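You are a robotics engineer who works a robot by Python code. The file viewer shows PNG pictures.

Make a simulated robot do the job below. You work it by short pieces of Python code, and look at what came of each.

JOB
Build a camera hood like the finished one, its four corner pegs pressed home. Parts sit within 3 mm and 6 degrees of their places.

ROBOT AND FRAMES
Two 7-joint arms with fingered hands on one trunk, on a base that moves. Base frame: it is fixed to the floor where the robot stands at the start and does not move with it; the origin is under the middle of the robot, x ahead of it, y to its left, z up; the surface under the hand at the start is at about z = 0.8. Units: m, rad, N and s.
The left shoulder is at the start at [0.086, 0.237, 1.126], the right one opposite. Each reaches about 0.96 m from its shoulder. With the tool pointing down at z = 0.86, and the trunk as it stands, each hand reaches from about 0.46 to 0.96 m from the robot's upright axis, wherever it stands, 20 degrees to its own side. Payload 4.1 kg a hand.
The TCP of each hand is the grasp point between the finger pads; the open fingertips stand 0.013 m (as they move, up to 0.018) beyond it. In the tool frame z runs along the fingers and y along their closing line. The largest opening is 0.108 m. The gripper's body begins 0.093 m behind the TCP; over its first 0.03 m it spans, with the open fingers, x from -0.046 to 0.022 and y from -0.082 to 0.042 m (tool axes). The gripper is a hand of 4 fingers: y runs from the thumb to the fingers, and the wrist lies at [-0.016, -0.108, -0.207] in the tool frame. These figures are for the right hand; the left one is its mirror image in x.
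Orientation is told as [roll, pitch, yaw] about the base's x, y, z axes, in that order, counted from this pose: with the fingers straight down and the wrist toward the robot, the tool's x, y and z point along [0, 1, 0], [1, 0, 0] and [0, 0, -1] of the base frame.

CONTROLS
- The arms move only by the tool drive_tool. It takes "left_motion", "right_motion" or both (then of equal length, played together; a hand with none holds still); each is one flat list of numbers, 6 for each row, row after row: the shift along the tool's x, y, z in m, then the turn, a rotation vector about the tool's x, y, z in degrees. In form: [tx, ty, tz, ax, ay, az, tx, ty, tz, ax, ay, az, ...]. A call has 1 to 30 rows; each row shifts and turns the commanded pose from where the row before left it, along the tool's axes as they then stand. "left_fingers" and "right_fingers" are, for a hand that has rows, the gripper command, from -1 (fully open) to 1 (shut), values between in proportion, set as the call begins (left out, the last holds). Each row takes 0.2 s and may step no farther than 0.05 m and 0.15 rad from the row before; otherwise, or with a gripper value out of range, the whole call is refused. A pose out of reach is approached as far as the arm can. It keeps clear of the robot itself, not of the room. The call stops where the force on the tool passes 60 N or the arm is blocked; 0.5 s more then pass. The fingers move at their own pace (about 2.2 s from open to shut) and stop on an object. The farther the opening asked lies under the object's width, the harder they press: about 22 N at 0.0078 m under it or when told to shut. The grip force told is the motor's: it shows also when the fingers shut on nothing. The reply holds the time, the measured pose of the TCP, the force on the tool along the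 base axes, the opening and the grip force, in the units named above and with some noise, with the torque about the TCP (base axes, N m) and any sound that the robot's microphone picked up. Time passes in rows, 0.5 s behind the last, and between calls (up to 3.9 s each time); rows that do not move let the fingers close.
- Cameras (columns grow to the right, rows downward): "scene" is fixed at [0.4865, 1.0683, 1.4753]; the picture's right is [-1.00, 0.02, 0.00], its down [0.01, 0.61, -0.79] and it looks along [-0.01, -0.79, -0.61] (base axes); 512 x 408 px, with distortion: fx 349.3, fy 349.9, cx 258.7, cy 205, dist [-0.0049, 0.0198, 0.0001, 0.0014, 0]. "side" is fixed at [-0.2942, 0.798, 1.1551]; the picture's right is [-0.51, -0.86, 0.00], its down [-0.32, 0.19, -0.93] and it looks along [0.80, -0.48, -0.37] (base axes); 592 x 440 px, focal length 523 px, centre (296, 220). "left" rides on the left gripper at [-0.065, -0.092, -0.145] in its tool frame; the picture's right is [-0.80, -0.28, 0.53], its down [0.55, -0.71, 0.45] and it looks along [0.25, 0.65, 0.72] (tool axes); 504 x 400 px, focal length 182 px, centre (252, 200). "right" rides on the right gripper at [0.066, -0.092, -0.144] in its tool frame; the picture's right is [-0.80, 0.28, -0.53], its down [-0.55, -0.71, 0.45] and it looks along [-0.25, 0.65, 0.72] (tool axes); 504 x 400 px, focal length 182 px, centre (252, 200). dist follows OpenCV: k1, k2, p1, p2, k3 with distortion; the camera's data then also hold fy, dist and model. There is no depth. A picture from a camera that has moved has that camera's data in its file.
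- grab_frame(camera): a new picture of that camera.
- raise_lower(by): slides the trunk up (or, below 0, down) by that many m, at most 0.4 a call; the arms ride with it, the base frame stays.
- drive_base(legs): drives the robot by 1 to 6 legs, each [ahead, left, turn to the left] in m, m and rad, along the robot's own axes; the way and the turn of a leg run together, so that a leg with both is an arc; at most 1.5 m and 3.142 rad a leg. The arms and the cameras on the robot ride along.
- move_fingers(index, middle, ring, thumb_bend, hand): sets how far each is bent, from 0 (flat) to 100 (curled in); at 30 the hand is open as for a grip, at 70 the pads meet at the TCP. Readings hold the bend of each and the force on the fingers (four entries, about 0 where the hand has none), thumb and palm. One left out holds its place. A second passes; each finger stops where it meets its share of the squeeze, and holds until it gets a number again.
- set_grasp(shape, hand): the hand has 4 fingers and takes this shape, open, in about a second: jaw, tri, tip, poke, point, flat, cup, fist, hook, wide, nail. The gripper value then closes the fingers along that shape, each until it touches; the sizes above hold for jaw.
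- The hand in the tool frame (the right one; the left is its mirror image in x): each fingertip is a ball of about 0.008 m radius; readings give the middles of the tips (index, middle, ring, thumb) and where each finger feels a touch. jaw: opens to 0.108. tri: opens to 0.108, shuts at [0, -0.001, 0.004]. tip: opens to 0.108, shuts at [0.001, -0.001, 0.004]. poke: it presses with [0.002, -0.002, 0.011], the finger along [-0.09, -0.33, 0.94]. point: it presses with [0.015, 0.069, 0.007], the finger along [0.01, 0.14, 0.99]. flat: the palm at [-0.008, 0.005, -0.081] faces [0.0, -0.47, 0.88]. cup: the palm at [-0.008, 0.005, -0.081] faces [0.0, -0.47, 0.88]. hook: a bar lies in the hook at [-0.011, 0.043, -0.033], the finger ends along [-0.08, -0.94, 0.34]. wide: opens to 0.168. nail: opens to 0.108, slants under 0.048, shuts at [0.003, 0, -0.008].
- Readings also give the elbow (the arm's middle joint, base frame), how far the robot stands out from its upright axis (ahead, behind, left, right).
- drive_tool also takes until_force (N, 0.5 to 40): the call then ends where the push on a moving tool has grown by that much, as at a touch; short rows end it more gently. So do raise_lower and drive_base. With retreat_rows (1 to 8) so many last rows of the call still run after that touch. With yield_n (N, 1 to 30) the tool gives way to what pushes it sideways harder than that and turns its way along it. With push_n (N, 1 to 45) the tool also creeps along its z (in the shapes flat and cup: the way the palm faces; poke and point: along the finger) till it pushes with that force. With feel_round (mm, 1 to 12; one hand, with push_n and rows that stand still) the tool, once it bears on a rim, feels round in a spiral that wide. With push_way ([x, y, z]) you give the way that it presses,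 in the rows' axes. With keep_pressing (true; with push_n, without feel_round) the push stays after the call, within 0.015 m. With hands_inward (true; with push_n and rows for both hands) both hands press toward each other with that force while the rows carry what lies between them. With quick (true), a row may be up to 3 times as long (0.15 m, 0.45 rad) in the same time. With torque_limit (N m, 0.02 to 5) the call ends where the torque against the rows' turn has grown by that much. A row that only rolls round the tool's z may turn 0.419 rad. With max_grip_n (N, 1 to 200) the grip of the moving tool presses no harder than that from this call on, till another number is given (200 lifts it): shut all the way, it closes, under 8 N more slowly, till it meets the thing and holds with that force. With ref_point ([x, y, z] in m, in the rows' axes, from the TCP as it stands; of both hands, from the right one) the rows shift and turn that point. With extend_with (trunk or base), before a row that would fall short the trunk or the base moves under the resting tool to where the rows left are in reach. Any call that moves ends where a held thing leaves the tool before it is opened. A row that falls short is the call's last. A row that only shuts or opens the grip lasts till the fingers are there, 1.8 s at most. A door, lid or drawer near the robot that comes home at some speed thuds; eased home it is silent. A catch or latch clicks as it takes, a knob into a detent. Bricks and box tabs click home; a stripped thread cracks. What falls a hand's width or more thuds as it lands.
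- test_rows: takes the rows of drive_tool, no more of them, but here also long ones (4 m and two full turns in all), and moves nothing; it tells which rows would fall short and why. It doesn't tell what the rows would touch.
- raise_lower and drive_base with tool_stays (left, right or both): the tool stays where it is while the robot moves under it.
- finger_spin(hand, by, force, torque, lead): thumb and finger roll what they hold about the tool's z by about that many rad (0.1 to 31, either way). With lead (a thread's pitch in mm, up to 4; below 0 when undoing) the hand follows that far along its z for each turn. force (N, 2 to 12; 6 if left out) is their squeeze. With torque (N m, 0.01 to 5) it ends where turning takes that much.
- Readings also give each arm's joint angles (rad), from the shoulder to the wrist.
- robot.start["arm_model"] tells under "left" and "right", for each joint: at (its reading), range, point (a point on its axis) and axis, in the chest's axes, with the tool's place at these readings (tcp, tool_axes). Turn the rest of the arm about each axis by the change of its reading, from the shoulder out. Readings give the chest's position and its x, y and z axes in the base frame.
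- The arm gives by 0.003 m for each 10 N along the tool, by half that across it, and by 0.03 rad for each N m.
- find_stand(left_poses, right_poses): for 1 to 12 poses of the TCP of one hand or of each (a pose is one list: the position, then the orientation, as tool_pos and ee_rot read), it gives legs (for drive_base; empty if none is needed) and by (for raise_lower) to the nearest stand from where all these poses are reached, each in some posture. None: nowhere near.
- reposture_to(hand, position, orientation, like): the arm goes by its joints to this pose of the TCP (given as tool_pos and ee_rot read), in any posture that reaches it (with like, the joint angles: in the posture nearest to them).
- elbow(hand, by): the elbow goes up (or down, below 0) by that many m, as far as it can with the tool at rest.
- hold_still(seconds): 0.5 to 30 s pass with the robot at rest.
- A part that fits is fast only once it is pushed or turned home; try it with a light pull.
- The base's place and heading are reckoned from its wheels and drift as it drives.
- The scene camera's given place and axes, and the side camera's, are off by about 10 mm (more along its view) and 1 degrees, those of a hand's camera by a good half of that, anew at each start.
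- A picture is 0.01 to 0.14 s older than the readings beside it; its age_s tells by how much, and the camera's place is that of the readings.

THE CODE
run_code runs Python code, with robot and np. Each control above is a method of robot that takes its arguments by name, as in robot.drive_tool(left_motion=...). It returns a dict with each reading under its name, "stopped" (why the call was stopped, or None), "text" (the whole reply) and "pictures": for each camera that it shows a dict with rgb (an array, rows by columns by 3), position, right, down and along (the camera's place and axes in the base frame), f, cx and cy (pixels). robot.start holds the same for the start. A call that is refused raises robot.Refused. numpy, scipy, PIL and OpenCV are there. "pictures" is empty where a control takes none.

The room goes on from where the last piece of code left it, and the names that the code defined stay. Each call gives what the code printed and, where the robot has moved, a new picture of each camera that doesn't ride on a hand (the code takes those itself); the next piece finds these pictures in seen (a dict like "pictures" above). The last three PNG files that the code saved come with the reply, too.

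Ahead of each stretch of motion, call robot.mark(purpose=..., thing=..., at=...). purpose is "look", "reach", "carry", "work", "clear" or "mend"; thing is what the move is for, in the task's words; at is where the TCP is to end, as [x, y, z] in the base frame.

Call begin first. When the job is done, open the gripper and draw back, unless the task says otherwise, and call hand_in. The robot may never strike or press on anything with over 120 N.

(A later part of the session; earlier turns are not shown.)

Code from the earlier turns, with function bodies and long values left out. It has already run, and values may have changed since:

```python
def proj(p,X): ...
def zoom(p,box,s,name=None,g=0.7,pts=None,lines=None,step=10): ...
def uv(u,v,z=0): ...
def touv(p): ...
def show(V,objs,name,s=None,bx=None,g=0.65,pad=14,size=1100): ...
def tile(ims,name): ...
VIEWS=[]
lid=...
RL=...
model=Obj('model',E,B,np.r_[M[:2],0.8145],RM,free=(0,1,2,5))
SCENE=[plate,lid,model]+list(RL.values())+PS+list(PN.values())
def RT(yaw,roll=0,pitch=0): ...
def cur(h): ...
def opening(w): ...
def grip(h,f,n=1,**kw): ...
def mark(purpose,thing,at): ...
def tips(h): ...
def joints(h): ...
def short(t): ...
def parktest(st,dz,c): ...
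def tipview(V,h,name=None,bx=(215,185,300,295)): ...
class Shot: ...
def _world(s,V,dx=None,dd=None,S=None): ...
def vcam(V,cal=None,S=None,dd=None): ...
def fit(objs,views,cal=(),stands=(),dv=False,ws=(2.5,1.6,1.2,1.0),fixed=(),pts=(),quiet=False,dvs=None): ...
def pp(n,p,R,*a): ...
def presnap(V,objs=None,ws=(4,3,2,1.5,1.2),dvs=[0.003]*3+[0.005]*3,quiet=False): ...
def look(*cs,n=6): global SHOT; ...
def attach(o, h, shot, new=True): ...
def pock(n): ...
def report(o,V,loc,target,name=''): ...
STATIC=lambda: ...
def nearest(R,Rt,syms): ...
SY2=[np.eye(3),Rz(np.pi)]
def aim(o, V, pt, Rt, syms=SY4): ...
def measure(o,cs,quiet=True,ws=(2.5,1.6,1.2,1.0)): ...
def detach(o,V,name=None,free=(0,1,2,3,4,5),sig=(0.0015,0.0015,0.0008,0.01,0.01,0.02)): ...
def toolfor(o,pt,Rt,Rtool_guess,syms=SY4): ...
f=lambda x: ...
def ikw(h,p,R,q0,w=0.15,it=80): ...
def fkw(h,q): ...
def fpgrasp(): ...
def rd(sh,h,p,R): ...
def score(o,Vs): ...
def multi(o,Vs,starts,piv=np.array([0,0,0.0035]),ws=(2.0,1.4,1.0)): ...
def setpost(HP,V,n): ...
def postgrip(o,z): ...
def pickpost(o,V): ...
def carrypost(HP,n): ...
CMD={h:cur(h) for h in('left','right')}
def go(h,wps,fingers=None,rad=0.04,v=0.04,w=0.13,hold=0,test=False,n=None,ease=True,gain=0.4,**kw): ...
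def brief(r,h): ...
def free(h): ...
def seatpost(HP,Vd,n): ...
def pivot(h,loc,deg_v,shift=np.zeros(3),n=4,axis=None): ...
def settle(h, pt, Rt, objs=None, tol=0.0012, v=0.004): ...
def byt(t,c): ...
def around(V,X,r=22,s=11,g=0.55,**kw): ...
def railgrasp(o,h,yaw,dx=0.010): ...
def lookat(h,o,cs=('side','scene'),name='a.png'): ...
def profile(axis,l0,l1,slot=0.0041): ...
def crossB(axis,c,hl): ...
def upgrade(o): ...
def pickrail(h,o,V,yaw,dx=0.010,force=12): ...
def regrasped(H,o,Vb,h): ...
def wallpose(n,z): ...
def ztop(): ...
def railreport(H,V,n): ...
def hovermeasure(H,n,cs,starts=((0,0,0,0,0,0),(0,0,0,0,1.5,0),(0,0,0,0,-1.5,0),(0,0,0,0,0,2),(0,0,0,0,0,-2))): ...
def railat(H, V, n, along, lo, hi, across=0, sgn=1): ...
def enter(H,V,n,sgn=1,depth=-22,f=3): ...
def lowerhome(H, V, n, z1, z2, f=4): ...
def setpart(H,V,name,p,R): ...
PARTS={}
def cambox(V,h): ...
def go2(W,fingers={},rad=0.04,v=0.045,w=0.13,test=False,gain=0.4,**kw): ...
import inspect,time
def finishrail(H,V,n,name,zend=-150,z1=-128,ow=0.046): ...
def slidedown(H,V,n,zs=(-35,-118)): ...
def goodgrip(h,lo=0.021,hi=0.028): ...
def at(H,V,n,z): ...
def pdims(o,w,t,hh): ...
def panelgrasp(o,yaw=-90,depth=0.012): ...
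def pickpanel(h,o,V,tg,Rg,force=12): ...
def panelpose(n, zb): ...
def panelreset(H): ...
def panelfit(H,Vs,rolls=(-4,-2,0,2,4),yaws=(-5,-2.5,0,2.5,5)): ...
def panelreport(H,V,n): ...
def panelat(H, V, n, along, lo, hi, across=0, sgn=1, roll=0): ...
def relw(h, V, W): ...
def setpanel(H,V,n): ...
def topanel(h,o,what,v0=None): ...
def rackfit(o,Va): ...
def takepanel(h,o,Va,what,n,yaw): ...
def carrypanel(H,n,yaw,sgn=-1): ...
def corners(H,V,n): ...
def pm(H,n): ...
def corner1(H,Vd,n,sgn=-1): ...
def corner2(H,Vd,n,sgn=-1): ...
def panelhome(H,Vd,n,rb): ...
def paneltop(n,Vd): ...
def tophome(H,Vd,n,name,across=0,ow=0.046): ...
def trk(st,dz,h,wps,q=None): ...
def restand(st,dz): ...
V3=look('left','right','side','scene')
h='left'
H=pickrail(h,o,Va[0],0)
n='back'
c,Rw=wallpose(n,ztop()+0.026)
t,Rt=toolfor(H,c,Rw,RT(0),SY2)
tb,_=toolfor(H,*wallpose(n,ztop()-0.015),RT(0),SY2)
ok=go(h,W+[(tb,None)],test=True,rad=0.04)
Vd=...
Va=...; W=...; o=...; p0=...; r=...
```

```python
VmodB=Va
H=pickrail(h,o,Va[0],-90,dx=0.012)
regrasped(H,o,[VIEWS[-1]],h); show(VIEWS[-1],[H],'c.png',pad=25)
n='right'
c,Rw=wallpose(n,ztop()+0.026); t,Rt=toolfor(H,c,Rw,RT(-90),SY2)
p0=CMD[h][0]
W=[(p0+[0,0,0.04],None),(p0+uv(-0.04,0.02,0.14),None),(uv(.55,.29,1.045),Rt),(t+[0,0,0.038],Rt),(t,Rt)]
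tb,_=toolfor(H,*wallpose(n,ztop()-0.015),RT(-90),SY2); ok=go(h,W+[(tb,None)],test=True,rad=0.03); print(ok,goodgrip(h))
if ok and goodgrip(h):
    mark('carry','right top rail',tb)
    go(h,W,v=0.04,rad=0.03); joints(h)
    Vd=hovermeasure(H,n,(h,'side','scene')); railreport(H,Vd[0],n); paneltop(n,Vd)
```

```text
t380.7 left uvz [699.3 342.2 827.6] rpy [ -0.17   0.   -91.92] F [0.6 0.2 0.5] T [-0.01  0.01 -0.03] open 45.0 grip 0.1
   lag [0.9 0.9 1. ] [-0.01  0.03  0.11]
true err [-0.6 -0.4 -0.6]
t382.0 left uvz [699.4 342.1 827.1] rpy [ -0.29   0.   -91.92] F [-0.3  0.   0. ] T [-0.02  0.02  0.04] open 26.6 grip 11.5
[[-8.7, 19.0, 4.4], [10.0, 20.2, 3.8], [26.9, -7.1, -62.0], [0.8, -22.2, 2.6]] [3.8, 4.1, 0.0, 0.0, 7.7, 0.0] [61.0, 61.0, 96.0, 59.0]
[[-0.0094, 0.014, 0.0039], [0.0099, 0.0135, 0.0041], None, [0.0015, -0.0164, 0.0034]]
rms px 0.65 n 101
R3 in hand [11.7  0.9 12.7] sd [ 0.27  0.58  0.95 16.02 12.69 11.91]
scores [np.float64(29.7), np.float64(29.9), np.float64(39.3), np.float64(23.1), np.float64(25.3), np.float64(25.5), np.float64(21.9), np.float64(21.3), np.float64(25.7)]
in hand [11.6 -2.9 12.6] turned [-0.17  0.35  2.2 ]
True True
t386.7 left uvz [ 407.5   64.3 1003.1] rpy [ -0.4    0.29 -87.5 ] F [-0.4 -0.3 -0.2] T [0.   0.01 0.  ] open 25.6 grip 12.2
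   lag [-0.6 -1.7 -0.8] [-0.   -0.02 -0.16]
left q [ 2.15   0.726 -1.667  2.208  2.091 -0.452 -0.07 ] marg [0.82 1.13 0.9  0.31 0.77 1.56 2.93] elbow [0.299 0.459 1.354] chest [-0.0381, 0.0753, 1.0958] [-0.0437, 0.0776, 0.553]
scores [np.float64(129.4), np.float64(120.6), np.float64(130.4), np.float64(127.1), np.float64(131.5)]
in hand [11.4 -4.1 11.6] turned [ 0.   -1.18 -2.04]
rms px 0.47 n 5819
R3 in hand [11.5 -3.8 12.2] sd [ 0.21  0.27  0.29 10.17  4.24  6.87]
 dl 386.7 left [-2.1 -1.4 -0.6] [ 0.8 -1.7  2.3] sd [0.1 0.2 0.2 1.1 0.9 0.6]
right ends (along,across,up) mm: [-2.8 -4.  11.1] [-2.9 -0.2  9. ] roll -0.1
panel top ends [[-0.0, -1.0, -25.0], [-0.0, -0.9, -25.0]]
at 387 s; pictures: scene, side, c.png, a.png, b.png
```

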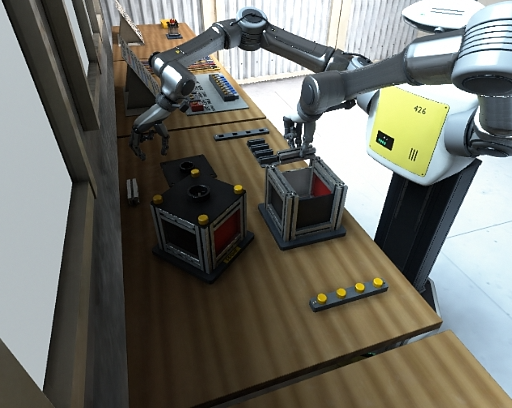

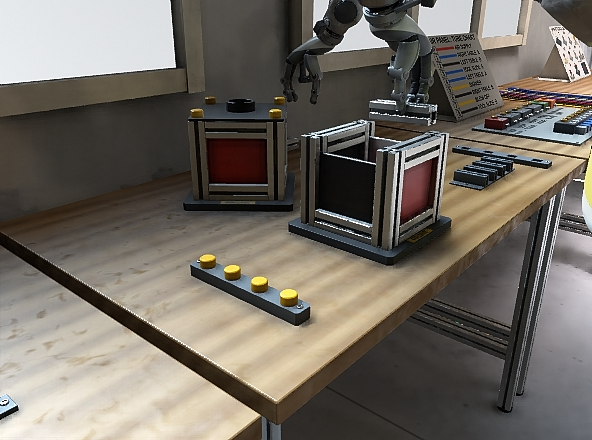

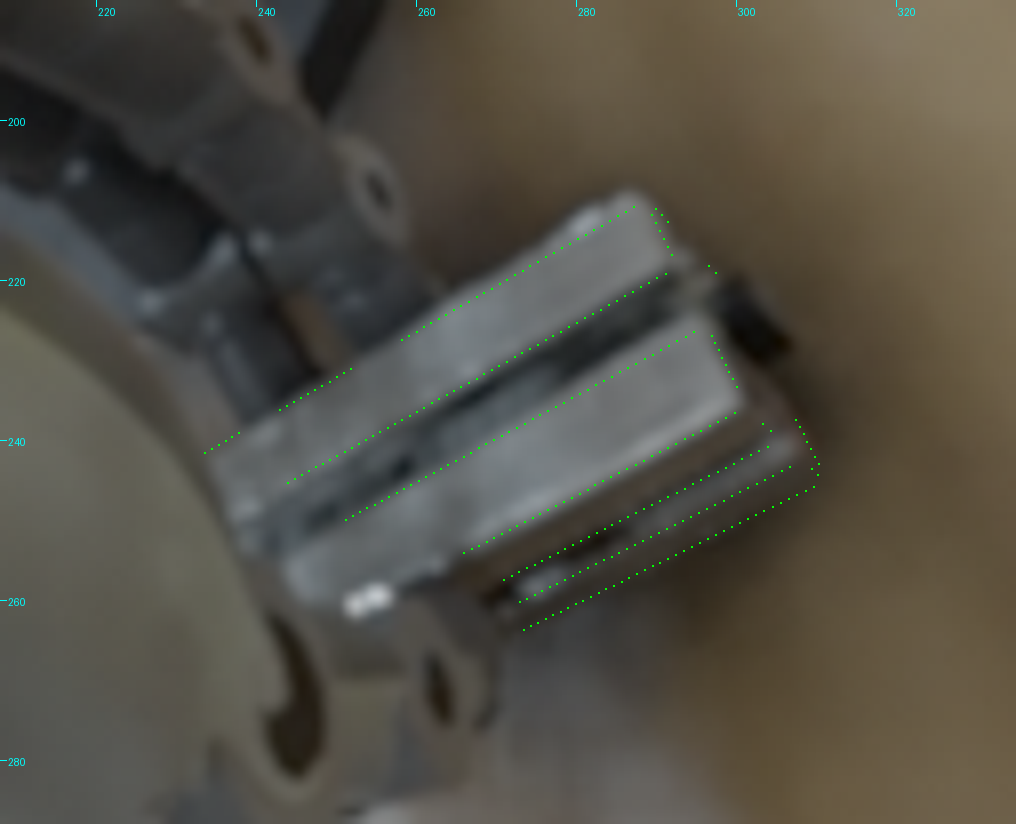

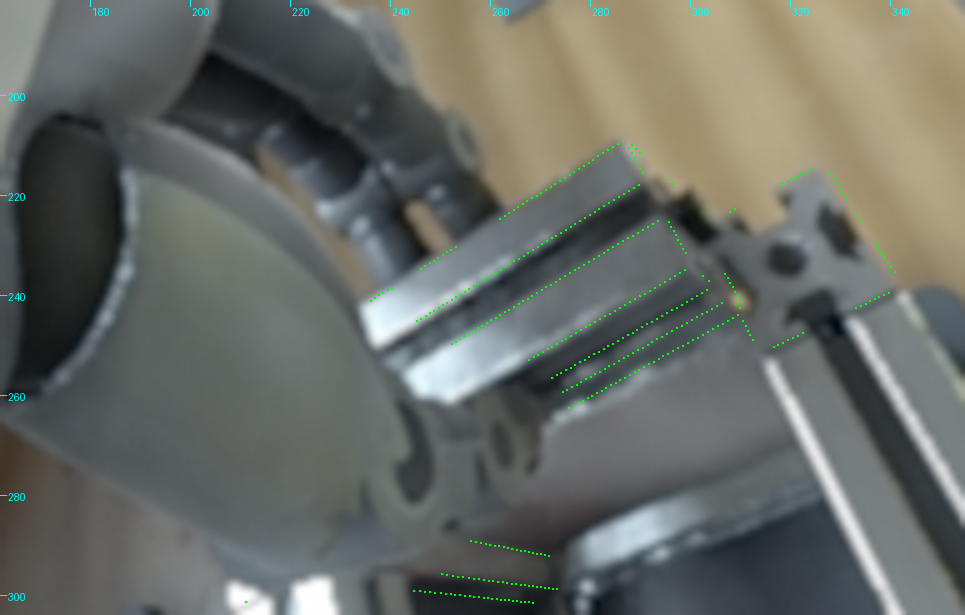

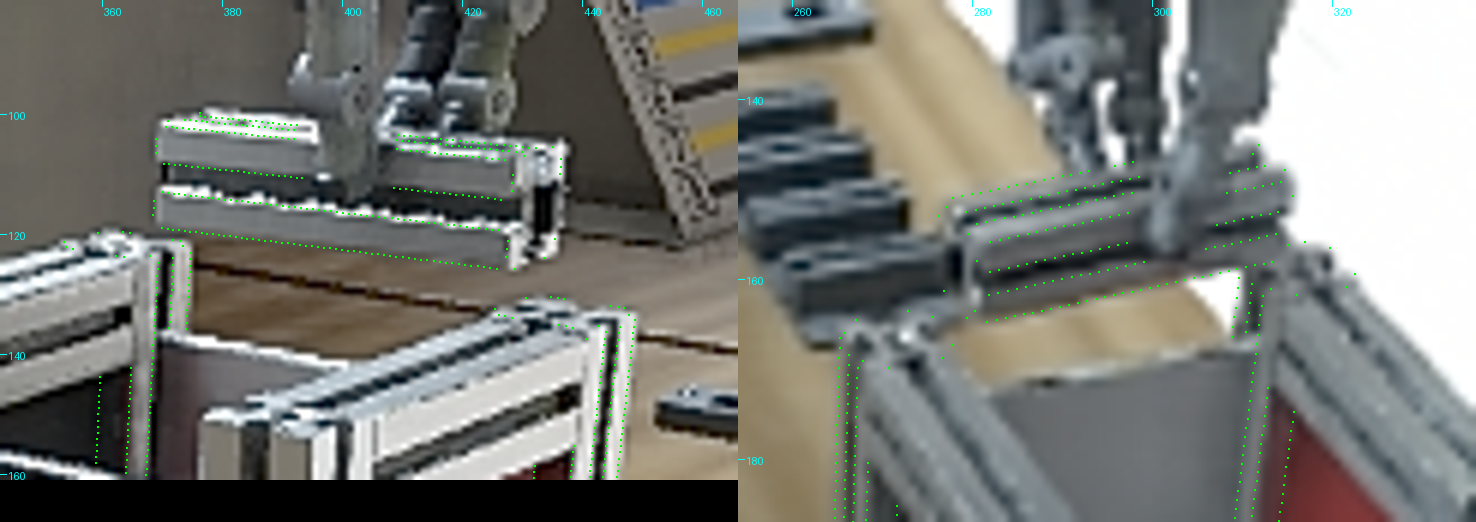

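```python
r=enter(H,Vd[0],n,depth=-18); print(r['stopped'])
Vd=hovermeasure(H,n,(h,'side','scene'),starts=None); railreport(H,Vd[0],n); tips(h)
if not r['stopped'] and at(H,Vd[0],n,-18)<0.0035:
    Vd,dz=tophome(H,Vd,n,'right top rail',across=-0.5)
```

```text
t390.4 left uvz [410.9  68.9 974.7] rpy [  0.69   0.52 -89.4 ] F [-0.6 -0.6 -1.5] T [ 0.03  0.02 -0.01] open 25.7 grip 12.5
   lag [ 1.   2.1 -0.1] [0.16 0.04 0.12]
None
rms px 0.46 n 5550
R3 in hand [11.4 -3.5 13. ] sd [0.26 0.26 0.29 9.09 5.1  7.16]
 dl 390.4 left [-3.7 -2.6  1. ] [ 0.8 -0.9  3.3] sd [0.1 0.1 0.2 1.2 0.9 0.6]
right ends (along,across,up) mm: [ -0.7   0.6 -16.7] [ -0.7   0.8 -18. ] roll 0.2
[[-9.8, 18.7, 4.4], [10.6, 19.1, 4.0], [27.5, -5.4, -71.0], [0.8, -22.2, 2.6]] [4.8, 5.6, 0.1, 0.1, 10.3, 0.0] [61.0, 61.0, 100.0, 60.0]
t392.4 left uvz [410.9  67.4 961.5] rpy [  1.43   0.11 -89.4 ] F [ 0.2 -0.3 -0.2] T [-0.03 -0.04  0.02] open 26.1 grip 12.3
   > stopped in row 8 (left hand): the force on the tool changed by as much as was asked; the commanded pose now lies on the row's line, as far along as the tool got
   lag [-0.  1.  0.] [-0.15 -0.07  0.18]
stopped in row 8 (left hand): the force on the tool changed by as much as was asked; the commanded pose now lies on the row's line, as far along as the tool got
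rms px 0.46 n 5546
R3 in hand [11.2 -3.2 13.2] sd [0.61 0.3  0.28 9.28 6.16 8.96]
 dl 392.4 left [-3.3 -2.6 -0.1] [ 1.1 -1.6  2.1] sd [0.1 0.1 0.2 1.1 0.8 0.6]
right ends (along,across,up) mm: [ -0.3  -0.8 -31.6] [ -0.3  -1.5 -31.8] roll 0.3
[[-9.8, 18.7, 4.4], [10.6, 19.1, 4.0], [27.5, -5.4, -71.0], [0.8, -22.2, 2.6]] [5.0, 5.6, 0.0, 0.1, 10.6, 0.1] [62.0, 61.0, 100.0, 59.0]
top over the post tops -1.7
at 392 s; pictures: scene, side, a.png, b.png
```

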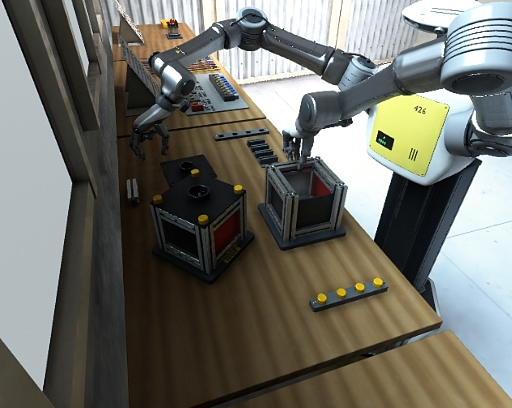

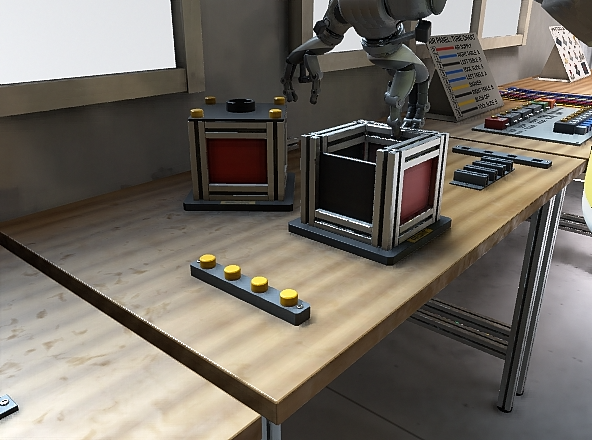

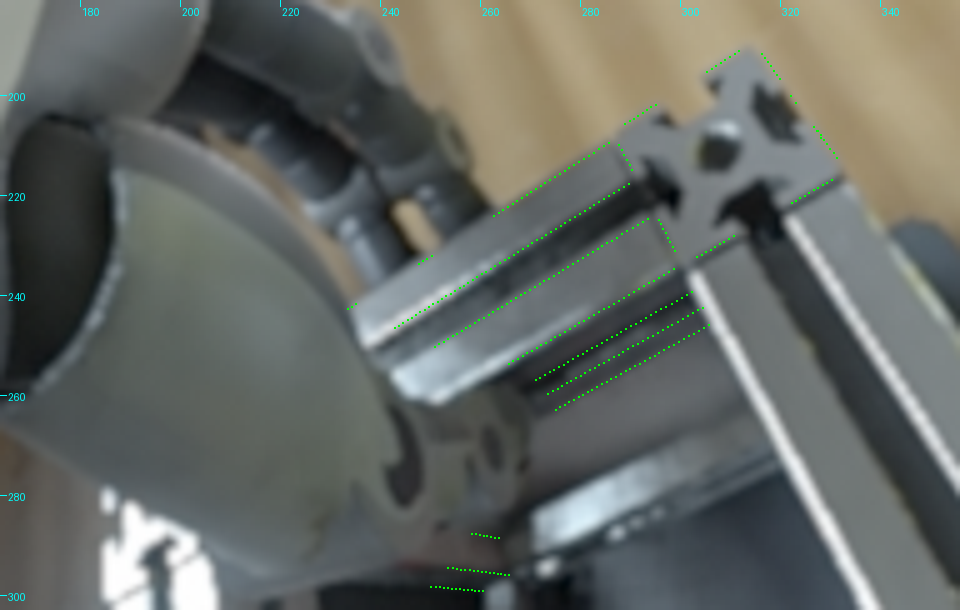

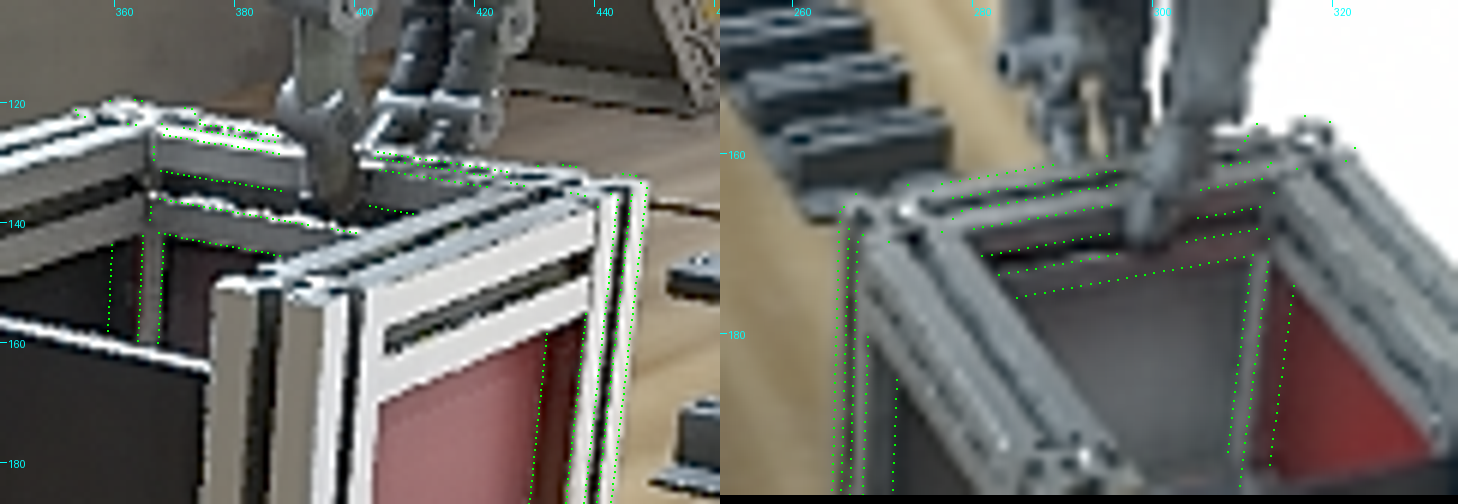

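```python
mark('clear','right top rail',CMD[h][0]+[0,0,0.08]); grip(h,opening(0.046)); tips(h)
if free(h):
    PARTS['right_t']=setpart(H,Vd[0],'Rright_t',*wallpose(n,ztop()-0.016))
    o=RL['R8']; tg,Rg=railgrasp(o,'right',0); t,R=rd(V3[1]['shot'],'right',tg,Rg); p0=CMD['left'][0]
    W={'left':[(np.r_[p0[:2],1.03],None),(uv(.44,.25,1.03),RT(-90)),(uv(.44,.53,1.02),RT(-90))],'right':[(t+uv(-0.02,0,0.05),R),(t+[0,0,0.028],R)]}
    ok=go2(W,test=True,rad=0.025); print(ok, go('right',W['right']+[(t,None)],test=True,rad=0.02))
    if ok:
        mark('reach','left top rail',tg)
        go2(W,rad=0.025,v=0.04); h='right'; joints(h); joints('left')
        Va=lookat(h,o); show(Va[0],SCENE,'b.png',s=2,bx=(0,0,504,400))
```

```text
t393.9 left uvz [410.5  67.4 961.4] rpy [  1.43   0.11 -89.4 ] F [-1.  -0.8 -0.4] T [0.03 0.04 0.  ] open 46.0 grip 0.0
[[-10.3, 29.6, 5.0], [9.5, 29.8, 4.1], [27.7, -7.3, -61.0], [2.6, -30.7, 3.1]] [0.1, 0.0, 0.0, 0.0, 0.0, 0.0] [53.0, 53.0, 96.0, 53.0]
True True
t398.2 left uvz [ 440.4  529.5 1017.6] rpy [  0.11   0.11 -89.91] F [-0.3  0.6 -0.4] T [-0.   -0.01 -0.05] open 45.9 grip 0.0
t398.2 right uvz [ 889.  -138.9  853.3] rpy [ 0.   -0.11 -0.01] F [1.1 0.6 0.5] T [-0.   -0.04  0.03] open 46.1 grip 0.0
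   lag left [ 0.4 -0.5 -2.4] [ 0.11 -0.11  0.09]
   lag right [ 1.1  1.7 -1.2] [0.11 0.13 0.23]
right q [ 1.489  1.016 -1.791  0.833 -1.365  0.686 -2.747] marg [1.48 1.42 0.77 0.8  1.5  1.32 0.25] elbow [ 0.477 -0.273  1.152] chest [-0.0383, 0.0773, 1.0961] [-0.0437, 0.0776, 0.553]
left q [ 1.674  1.492 -1.44   1.772  2.501 -1.363 -1.227] marg [1.29 1.07 1.13 0.74 0.36 0.64 1.77] elbow [0.114 0.686 1.241] chest [-0.0383, 0.0773, 1.0961] [-0.0437, 0.0776, 0.553]
rms px 0.40 n 4150
R8      uvz [ 888.6 -149.9  814.6] rpy [ 0.    0.   89.65] sd [0.44 0.69 0.32 5.79]
 dl 398.2 right [ 0.8 -0.7 -0.6] [-0.1 -0.1  0.1] sd [0.6 0.7 0.9 1.5 1.5 1.5]
at 398 s; pictures: scene, side, a.png, b.png
```

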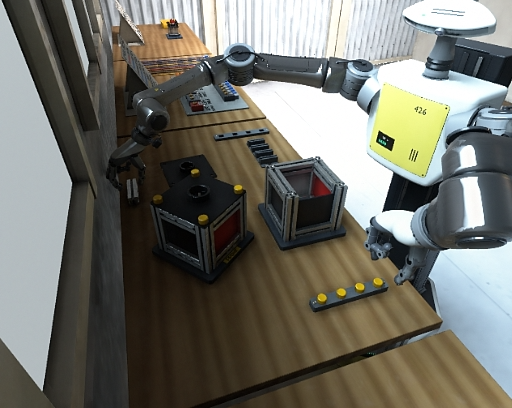

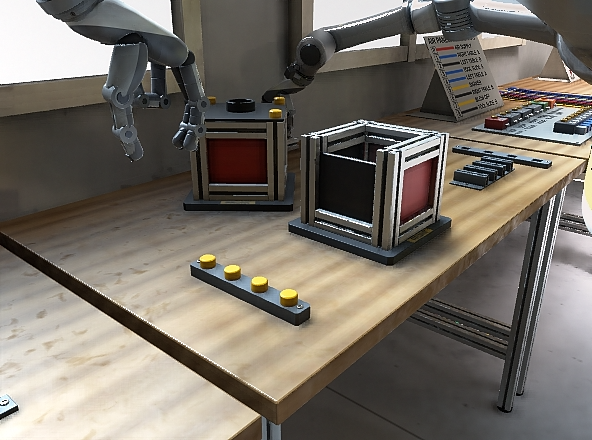

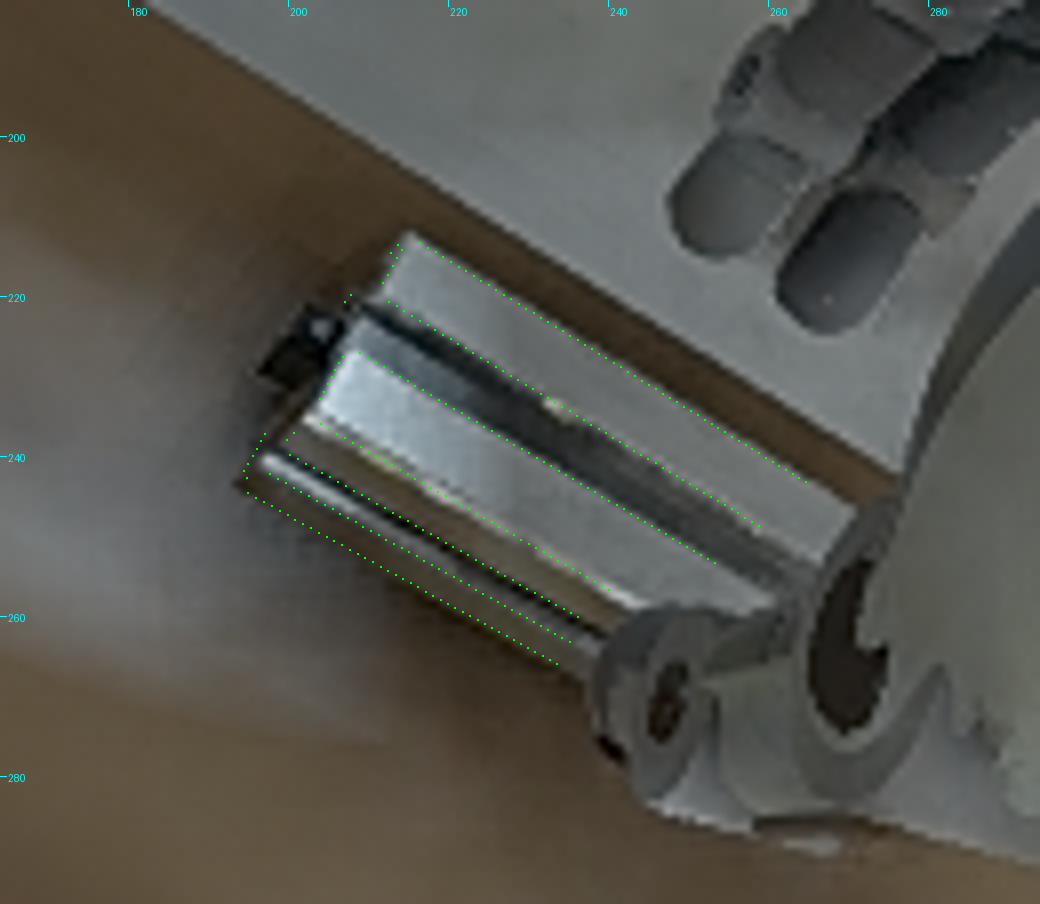

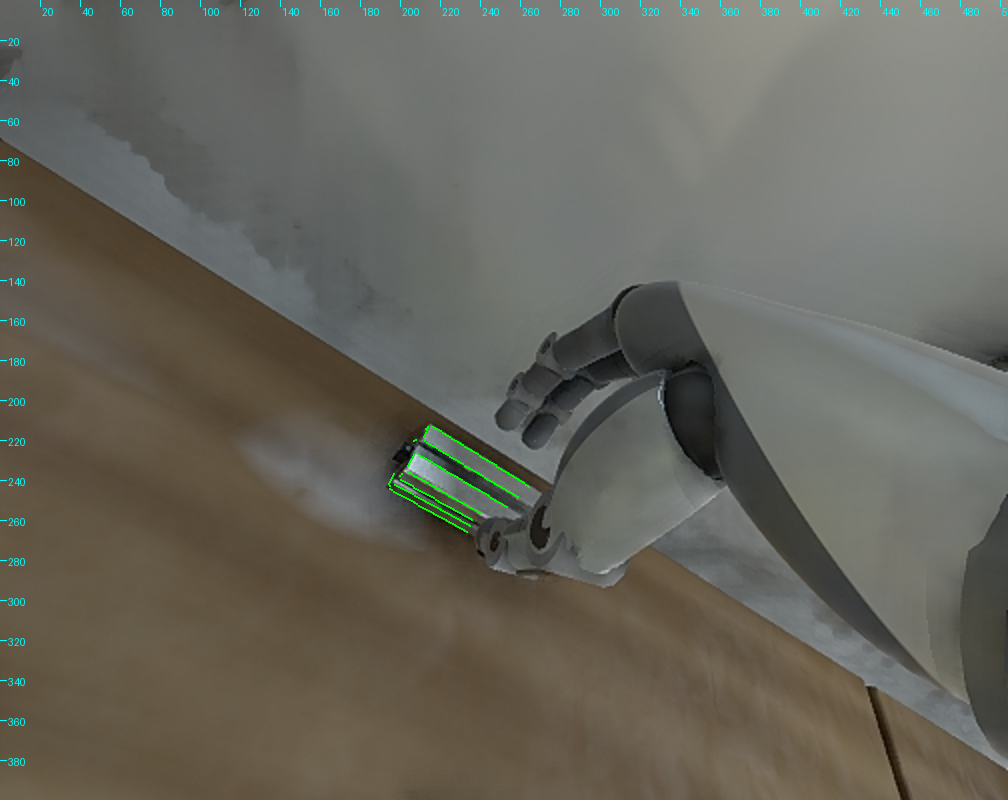

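```python
H=pickrail(h,o,Va[0],0)
regrasped(H,o,[VIEWS[-1]],h); show(VIEWS[-1],[H],'c.png',pad=25)
n='left'
c,Rw=wallpose(n,ztop()+0.026); t,Rt=toolfor(H,c,Rw,RT(-90),SY2)
p0=CMD[h][0]
W=[(p0+[0,0,0.035],None),(uv(.78,-.15,.95),None),(uv(.55,-.08,1.045),RT(-55)),(uv(.44,.08,1.045),Rt),(t+[0,0,0.038],Rt),(t,Rt)]
tb,_=toolfor(H,*wallpose(n,ztop()-0.015),RT(-90),SY2); ok=go(h,W+[(tb,None)],test=True,rad=0.03); print(ok,goodgrip(h))
if ok and goodgrip(h):
    mark('carry','left top rail',tb)
    go(h,W,v=0.04,rad=0.03); joints(h)
    Vd=hovermeasure(H,n,(h,'side','scene')); railreport(H,Vd[0],n); paneltop(n,Vd)
```

```text
t399.4 right uvz [ 888.  -139.6  826.3] rpy [-0.11 -0.06 -0.41] F [-0.1 -0.2  0.4] T [ 0.01 -0.01 -0.01] open 46.1 grip 0.0
   lag [ 0.6 -0.4 -1.3] [-0.12 -0.06 -0.06]
true err [-1.6 -1.1  2.7]
t399.9 right uvz [ 885.3 -141.5  828.7] rpy [-0.11 -0.06 -0.41] F [-0.3 -0.2  0.2] T [-0.02  0.02  0.03] open 46.1 grip 0.1
   lag [-0.6 -1.  -1.1] [-0.07 -0.04 -0.04]
t401.6 right uvz [ 885.6 -141.1  828.4] rpy [-0.11 -0.06 -0.41] F [0.  0.1 0.5] T [0.01 0.02 0.  ] open 27.3 grip 11.4
[[9.9, 20.5, 3.4], [-8.6, 20.1, 3.8], [-27.1, -7.7, -64.0], [-0.7, -20.9, 2.8]] [5.1, 5.3, 0.1, 0.0, 10.5, 0.0] [60.0, 61.0, 98.0, 60.0]
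[[0.0104, 0.0153, 0.0038], [-0.0088, 0.0162, 0.0043], None, [-0.001, -0.0138, 0.0029]]
rms px 0.53 n 141
R8 in hand [-9.3  0.6 13.5] sd [ 0.24  0.53  0.77 12.19 10.37  8.81]
scores [np.float64(45.7), np.float64(46.6), np.float64(47.1), np.float64(46.5), np.float64(46.0), np.float64(46.0), np.float64(46.5), np.float64(44.9), np.float64(39.6)]
in hand [-9.3  0.2 13.5] turned [0.06 0.36 0.87]
True True
t407.4 right uvz [ 427.1  211.4 1003.8] rpy [ -0.74  -0.06 -88.82] F [ 0.2  0.6 -1.2] T [-0.03 -0.02  0.  ] open 26.1 grip 11.8
   lag [-0.6  1.  -0.9] [ 0.05  0.27 -0.03]
right q [ 2.227  0.4   -1.922  1.527 -0.871  1.737 -0.143] marg [0.74 0.8  0.64 0.99 1.99 0.27 2.86] elbow [0.408 0.007 1.35 ] chest [-0.0406, 0.079, 1.0973] [-0.0437, 0.0776, 0.553]
scores [np.float64(136.7), np.float64(150.3), np.float64(125.9), np.float64(140.8), np.float64(126.6)]
in hand [-8.2 -0.8 14.1] turned [2.86 3.22 0.01]
rms px 0.39 n 5429
R8 in hand [-8.  -0.8 14.1] sd [0.15 0.21 0.23 8.41 3.78 5.09]
 dl 407.4 right [-3.   0.5 -0.2] [-0.2 -0.   2.8] sd [0.1 0.1 0.2 0.6 0.6 0.5]
left ends (along,across,up) mm: [-2.2  2.2  6.2] [-2.4  2.9 12.5] roll 3.2
panel top ends [[0.0, 1.0, -25.2], [0.0, 0.8, -25.2]]
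at 407 s; pictures: scene, side, c.png, a.png, b.png
```

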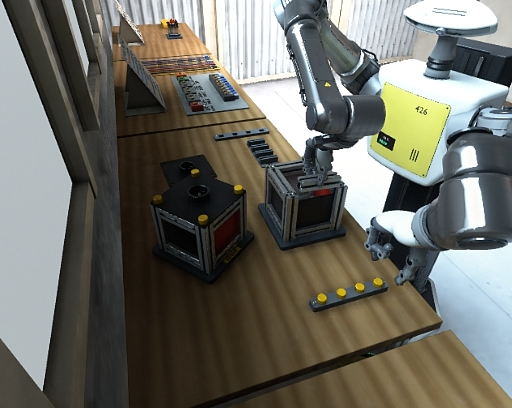

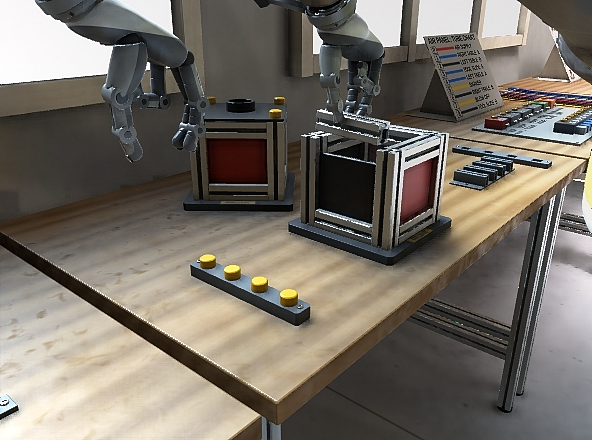

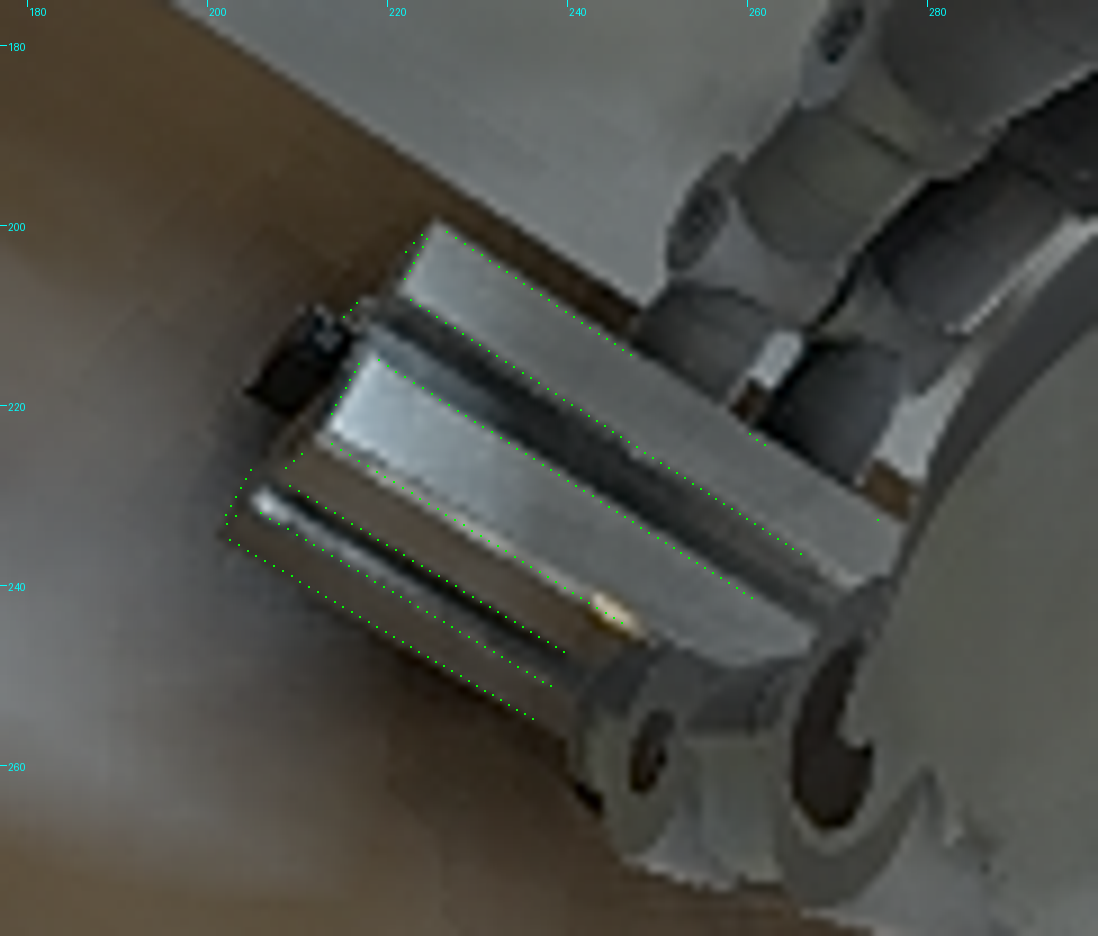

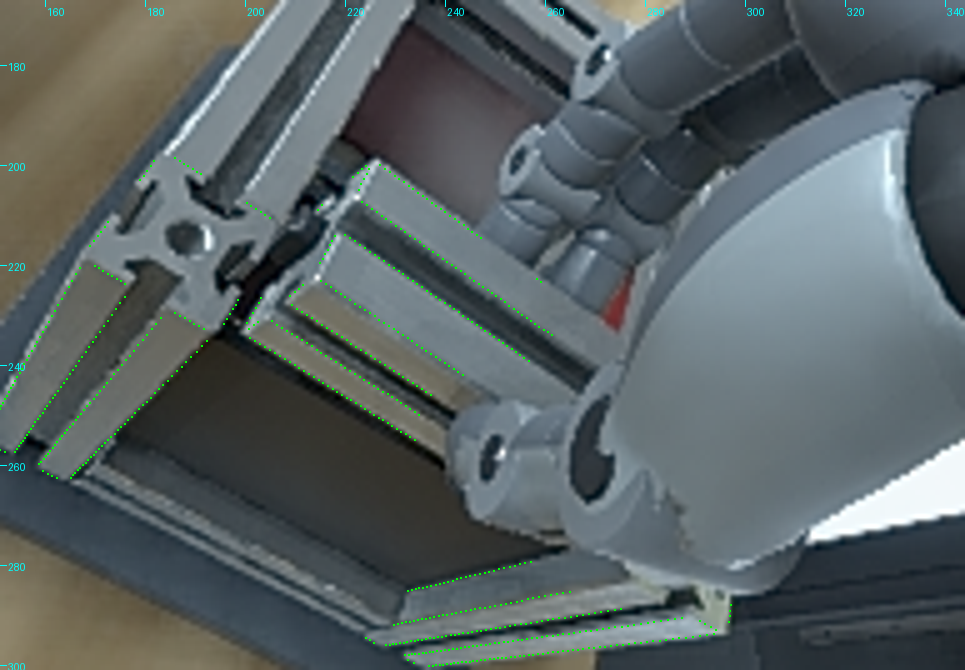

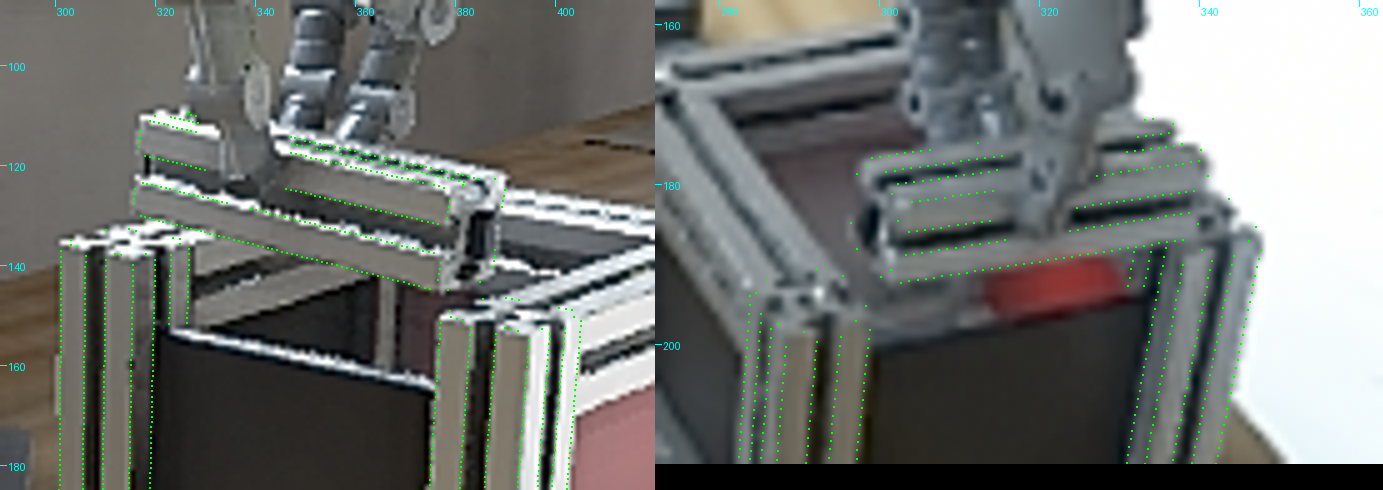

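```python
r=enter(H,Vd[0],n,depth=-18); print(r['stopped'])
Vd=hovermeasure(H,n,(h,'side','scene'),starts=((0,0,0,0,0,0),(0,0,0,0,1.5,0),(0,0,0,0,-1.5,0))); railreport(H,Vd[0],n); tips(h)
if not r['stopped'] and at(H,Vd[0],n,-18)<0.0035:
    Vd,dz=tophome(H,Vd,n,'left top rail',across=0.5)
```

```text
t410.9 right uvz [428.9 209.  975.7] rpy [ -4.07  -3.21 -89.34] F [-0.1  0.  -0.4] T [ 0.02 -0.05 -0.03] open 25.2 grip 12.3
   lag [-1.3 -0.6 -0.3] [ 0.04 -0.03 -0.16]
None
scores [np.float64(152.1), np.float64(152.4), np.float64(145.0)]
in hand [-7.6 -1.  14.1] turned [-0.92  0.8  -0.53]
rms px 0.39 n 5511
R8 in hand [-7.6 -1.  14. ] sd [0.18 0.21 0.23 8.51 4.55 5.22]
 dl 410.9 right [-2.1  1.1 -0.1] [-0.9 -0.9  3.2] sd [0.1 0.1 0.1 0.6 0.5 0.5]
left ends (along,across,up) mm: [ -0.1  -0.3 -18.9] [ -0.1   0.8 -17.4] roll -0.9
[[10.0, 19.7, 4.2], [-8.6, 19.5, 3.5], [-28.7, -3.5, -71.1], [-0.7, -20.5, 3.0]] [4.8, 4.8, 0.0, 0.0, 9.9, 0.0] [61.0, 61.0, 100.0, 61.0]
t413.0 right uvz [431.2 210.8 961.7] rpy [ -4.47  -2.29 -89.91] F [-0.6 -0.4  1.5] T [-0.01 -0.02  0.  ] open 26.0 grip 12.0
   lag [1.2 1.4 1.8] [-0.01 -0.41 -0.11]
None
rms px 0.39 n 5588
R8 in hand [-7.5 -1.2 13.4] sd [0.29 0.25 0.23 8.92 5.01 6.24]
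 dl 413.0 right [-3.7 -0.1 -0.6] [-1.7  0.7  4. ] sd [0.1 0.1 0.1 0.5 0.5 0.5]
left ends (along,across,up) mm: [  0.6   1.2 -31.8] [  0.6   1.4 -32. ] roll -0.6
[[10.0, 19.7, 4.2], [-8.6, 19.5, 3.5], [-28.7, -3.5, -71.1], [-0.7, -20.5, 3.0]] [4.9, 6.1, 0.0, 0.1, 10.6, 0.1] [61.0, 61.0, 100.0, 60.0]
top over the post tops -1.9
at 413 s; pictures: scene, side, a.png, b.png
```

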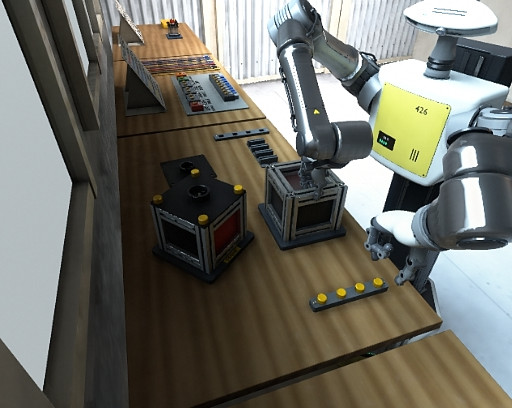

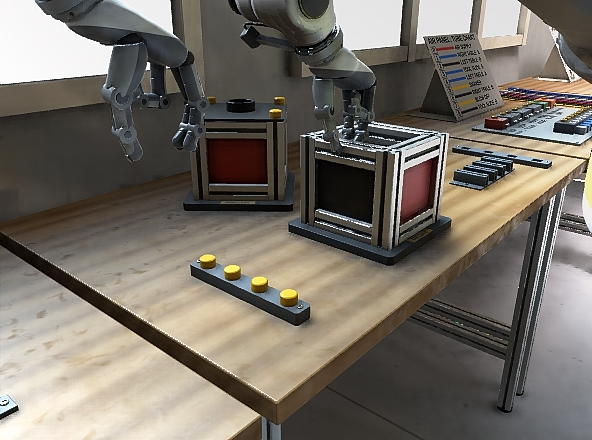

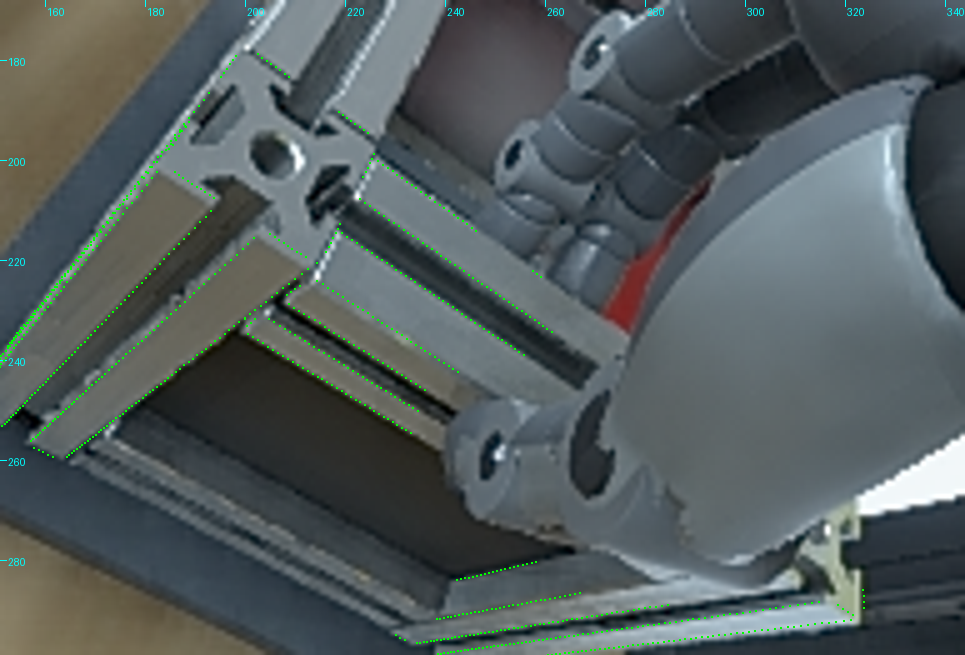

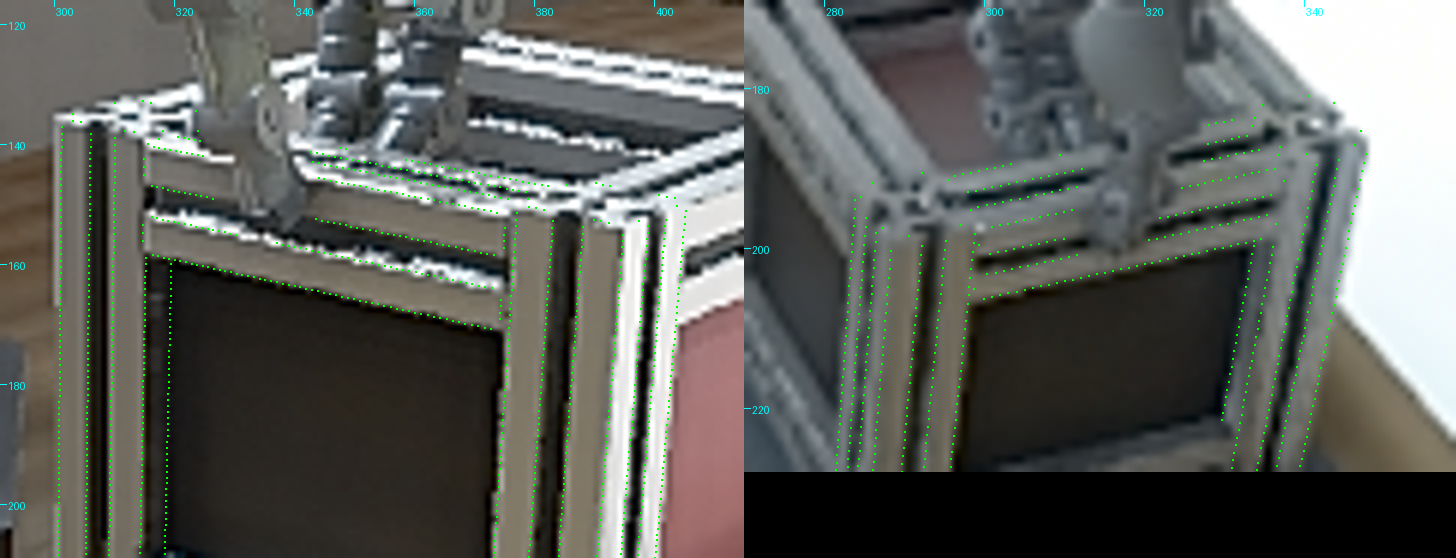

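```python
mark('clear','left top rail',CMD[h][0]+[0,0,0.08]); grip(h,opening(0.046)); tips(h); print(free(h))
PARTS['left_t']=setpart(H,Vd[0],'Rleft_t',*wallpose(n,ztop()-0.016))
print(lid.E.shape, lid.B, lid.free, touv(lid.p), np.round(lid.E[:12]*1000,1).tolist())
print(model.E.shape,model.B,touv(model.p))
# views that see the collar large
cands=[]
for i,V in enumerate(VIEWS):
    if V['cam'] in('left','right') and lid in V['objs']:
        q=vcam(V); U=proj(q,np.array([lid.p]))[0]; dd=np.linalg.norm(q['position']-lid.p)
        if 20<U[0]<484 and 20<U[1]<385: cands.append((round(dd,3),i,V['cam'],round(V['shot'].r['t'],1),np.round(U)))
cands.sort(key=lambda x:x[0]); print(cands[:12])
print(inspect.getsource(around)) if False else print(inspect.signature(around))
```

```text
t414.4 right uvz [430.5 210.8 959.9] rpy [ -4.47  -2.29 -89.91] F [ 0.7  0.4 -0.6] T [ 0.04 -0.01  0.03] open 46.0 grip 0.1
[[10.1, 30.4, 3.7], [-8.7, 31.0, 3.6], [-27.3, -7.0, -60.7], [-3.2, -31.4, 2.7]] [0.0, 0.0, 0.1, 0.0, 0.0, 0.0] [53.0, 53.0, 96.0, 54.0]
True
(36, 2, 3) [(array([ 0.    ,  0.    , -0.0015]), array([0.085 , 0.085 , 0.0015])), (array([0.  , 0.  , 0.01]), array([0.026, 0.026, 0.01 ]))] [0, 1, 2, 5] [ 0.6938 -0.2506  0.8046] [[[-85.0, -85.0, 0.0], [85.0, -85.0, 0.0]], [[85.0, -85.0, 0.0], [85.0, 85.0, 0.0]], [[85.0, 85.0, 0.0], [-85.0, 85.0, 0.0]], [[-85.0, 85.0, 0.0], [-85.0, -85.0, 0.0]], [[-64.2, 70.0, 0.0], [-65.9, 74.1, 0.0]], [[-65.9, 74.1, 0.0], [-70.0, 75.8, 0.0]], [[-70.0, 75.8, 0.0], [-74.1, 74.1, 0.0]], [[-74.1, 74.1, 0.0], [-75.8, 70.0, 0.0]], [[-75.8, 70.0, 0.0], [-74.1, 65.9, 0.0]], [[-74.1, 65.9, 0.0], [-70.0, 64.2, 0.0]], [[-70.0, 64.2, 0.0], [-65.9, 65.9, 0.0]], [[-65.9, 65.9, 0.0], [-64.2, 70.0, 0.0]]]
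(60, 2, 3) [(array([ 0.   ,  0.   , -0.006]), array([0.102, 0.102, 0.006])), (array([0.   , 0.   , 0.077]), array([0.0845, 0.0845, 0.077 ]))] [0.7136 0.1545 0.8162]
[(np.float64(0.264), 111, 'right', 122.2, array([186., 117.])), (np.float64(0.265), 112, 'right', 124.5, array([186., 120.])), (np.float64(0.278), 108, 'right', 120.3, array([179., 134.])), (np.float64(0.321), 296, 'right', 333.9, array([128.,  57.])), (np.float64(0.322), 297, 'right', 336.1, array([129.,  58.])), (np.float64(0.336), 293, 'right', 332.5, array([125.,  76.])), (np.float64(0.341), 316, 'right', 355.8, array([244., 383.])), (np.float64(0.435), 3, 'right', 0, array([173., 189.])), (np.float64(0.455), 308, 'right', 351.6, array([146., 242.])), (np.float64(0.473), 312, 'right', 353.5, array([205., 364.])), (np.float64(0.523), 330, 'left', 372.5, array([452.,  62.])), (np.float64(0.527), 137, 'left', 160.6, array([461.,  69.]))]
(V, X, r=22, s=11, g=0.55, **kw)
at 414 s; pictures: scene, side
```

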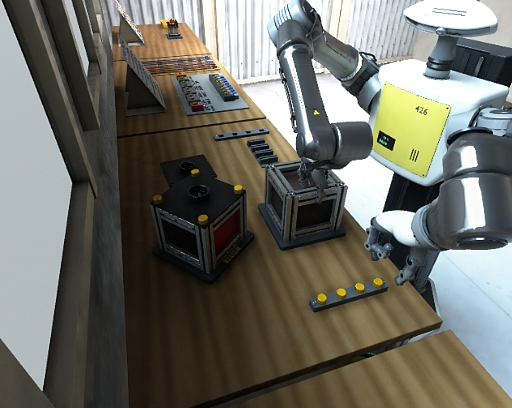

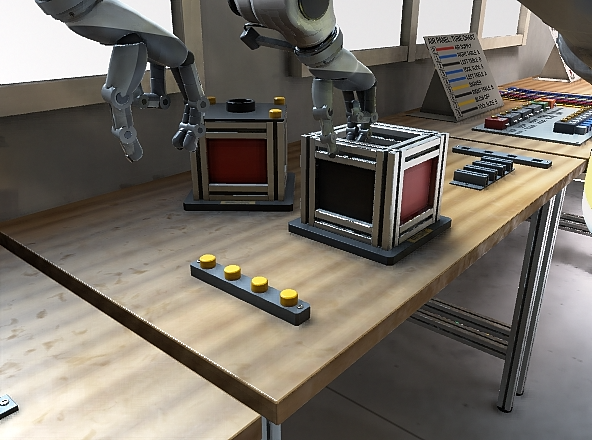

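```python
def ring(c,r,z,n=48,R=np.eye(3)):
    a=np.linspace(0,2*np.pi,n+1); return c+np.c_[r*np.cos(a),r*np.sin(a),np.full(n+1,z)]@R.T
def ov(V,X,r,s,lines,g=0.55):
    q=vcam(V); u,v=proj(q,np.array([X]))[0]; return zoom(q,(int(u-r),int(v-r),int(u+r),int(v+r)),s,g=g,lines=lines)
L=[ring(lid.p,0.026,0),ring(lid.p,0.026,0.018),ring(lid.p,0.021,0.018)]
tile([ov(VIEWS[i],lid.p+[0,0,0.01],34,9,None) for i in(111,296,316)],'a.png')
tile([ov(VIEWS[i],lid.p+[0,0,0.01],34,9,L) for i in(111,296,316)],'b.png')
```

```text
at 414 s; pictures: a.png, b.png
```

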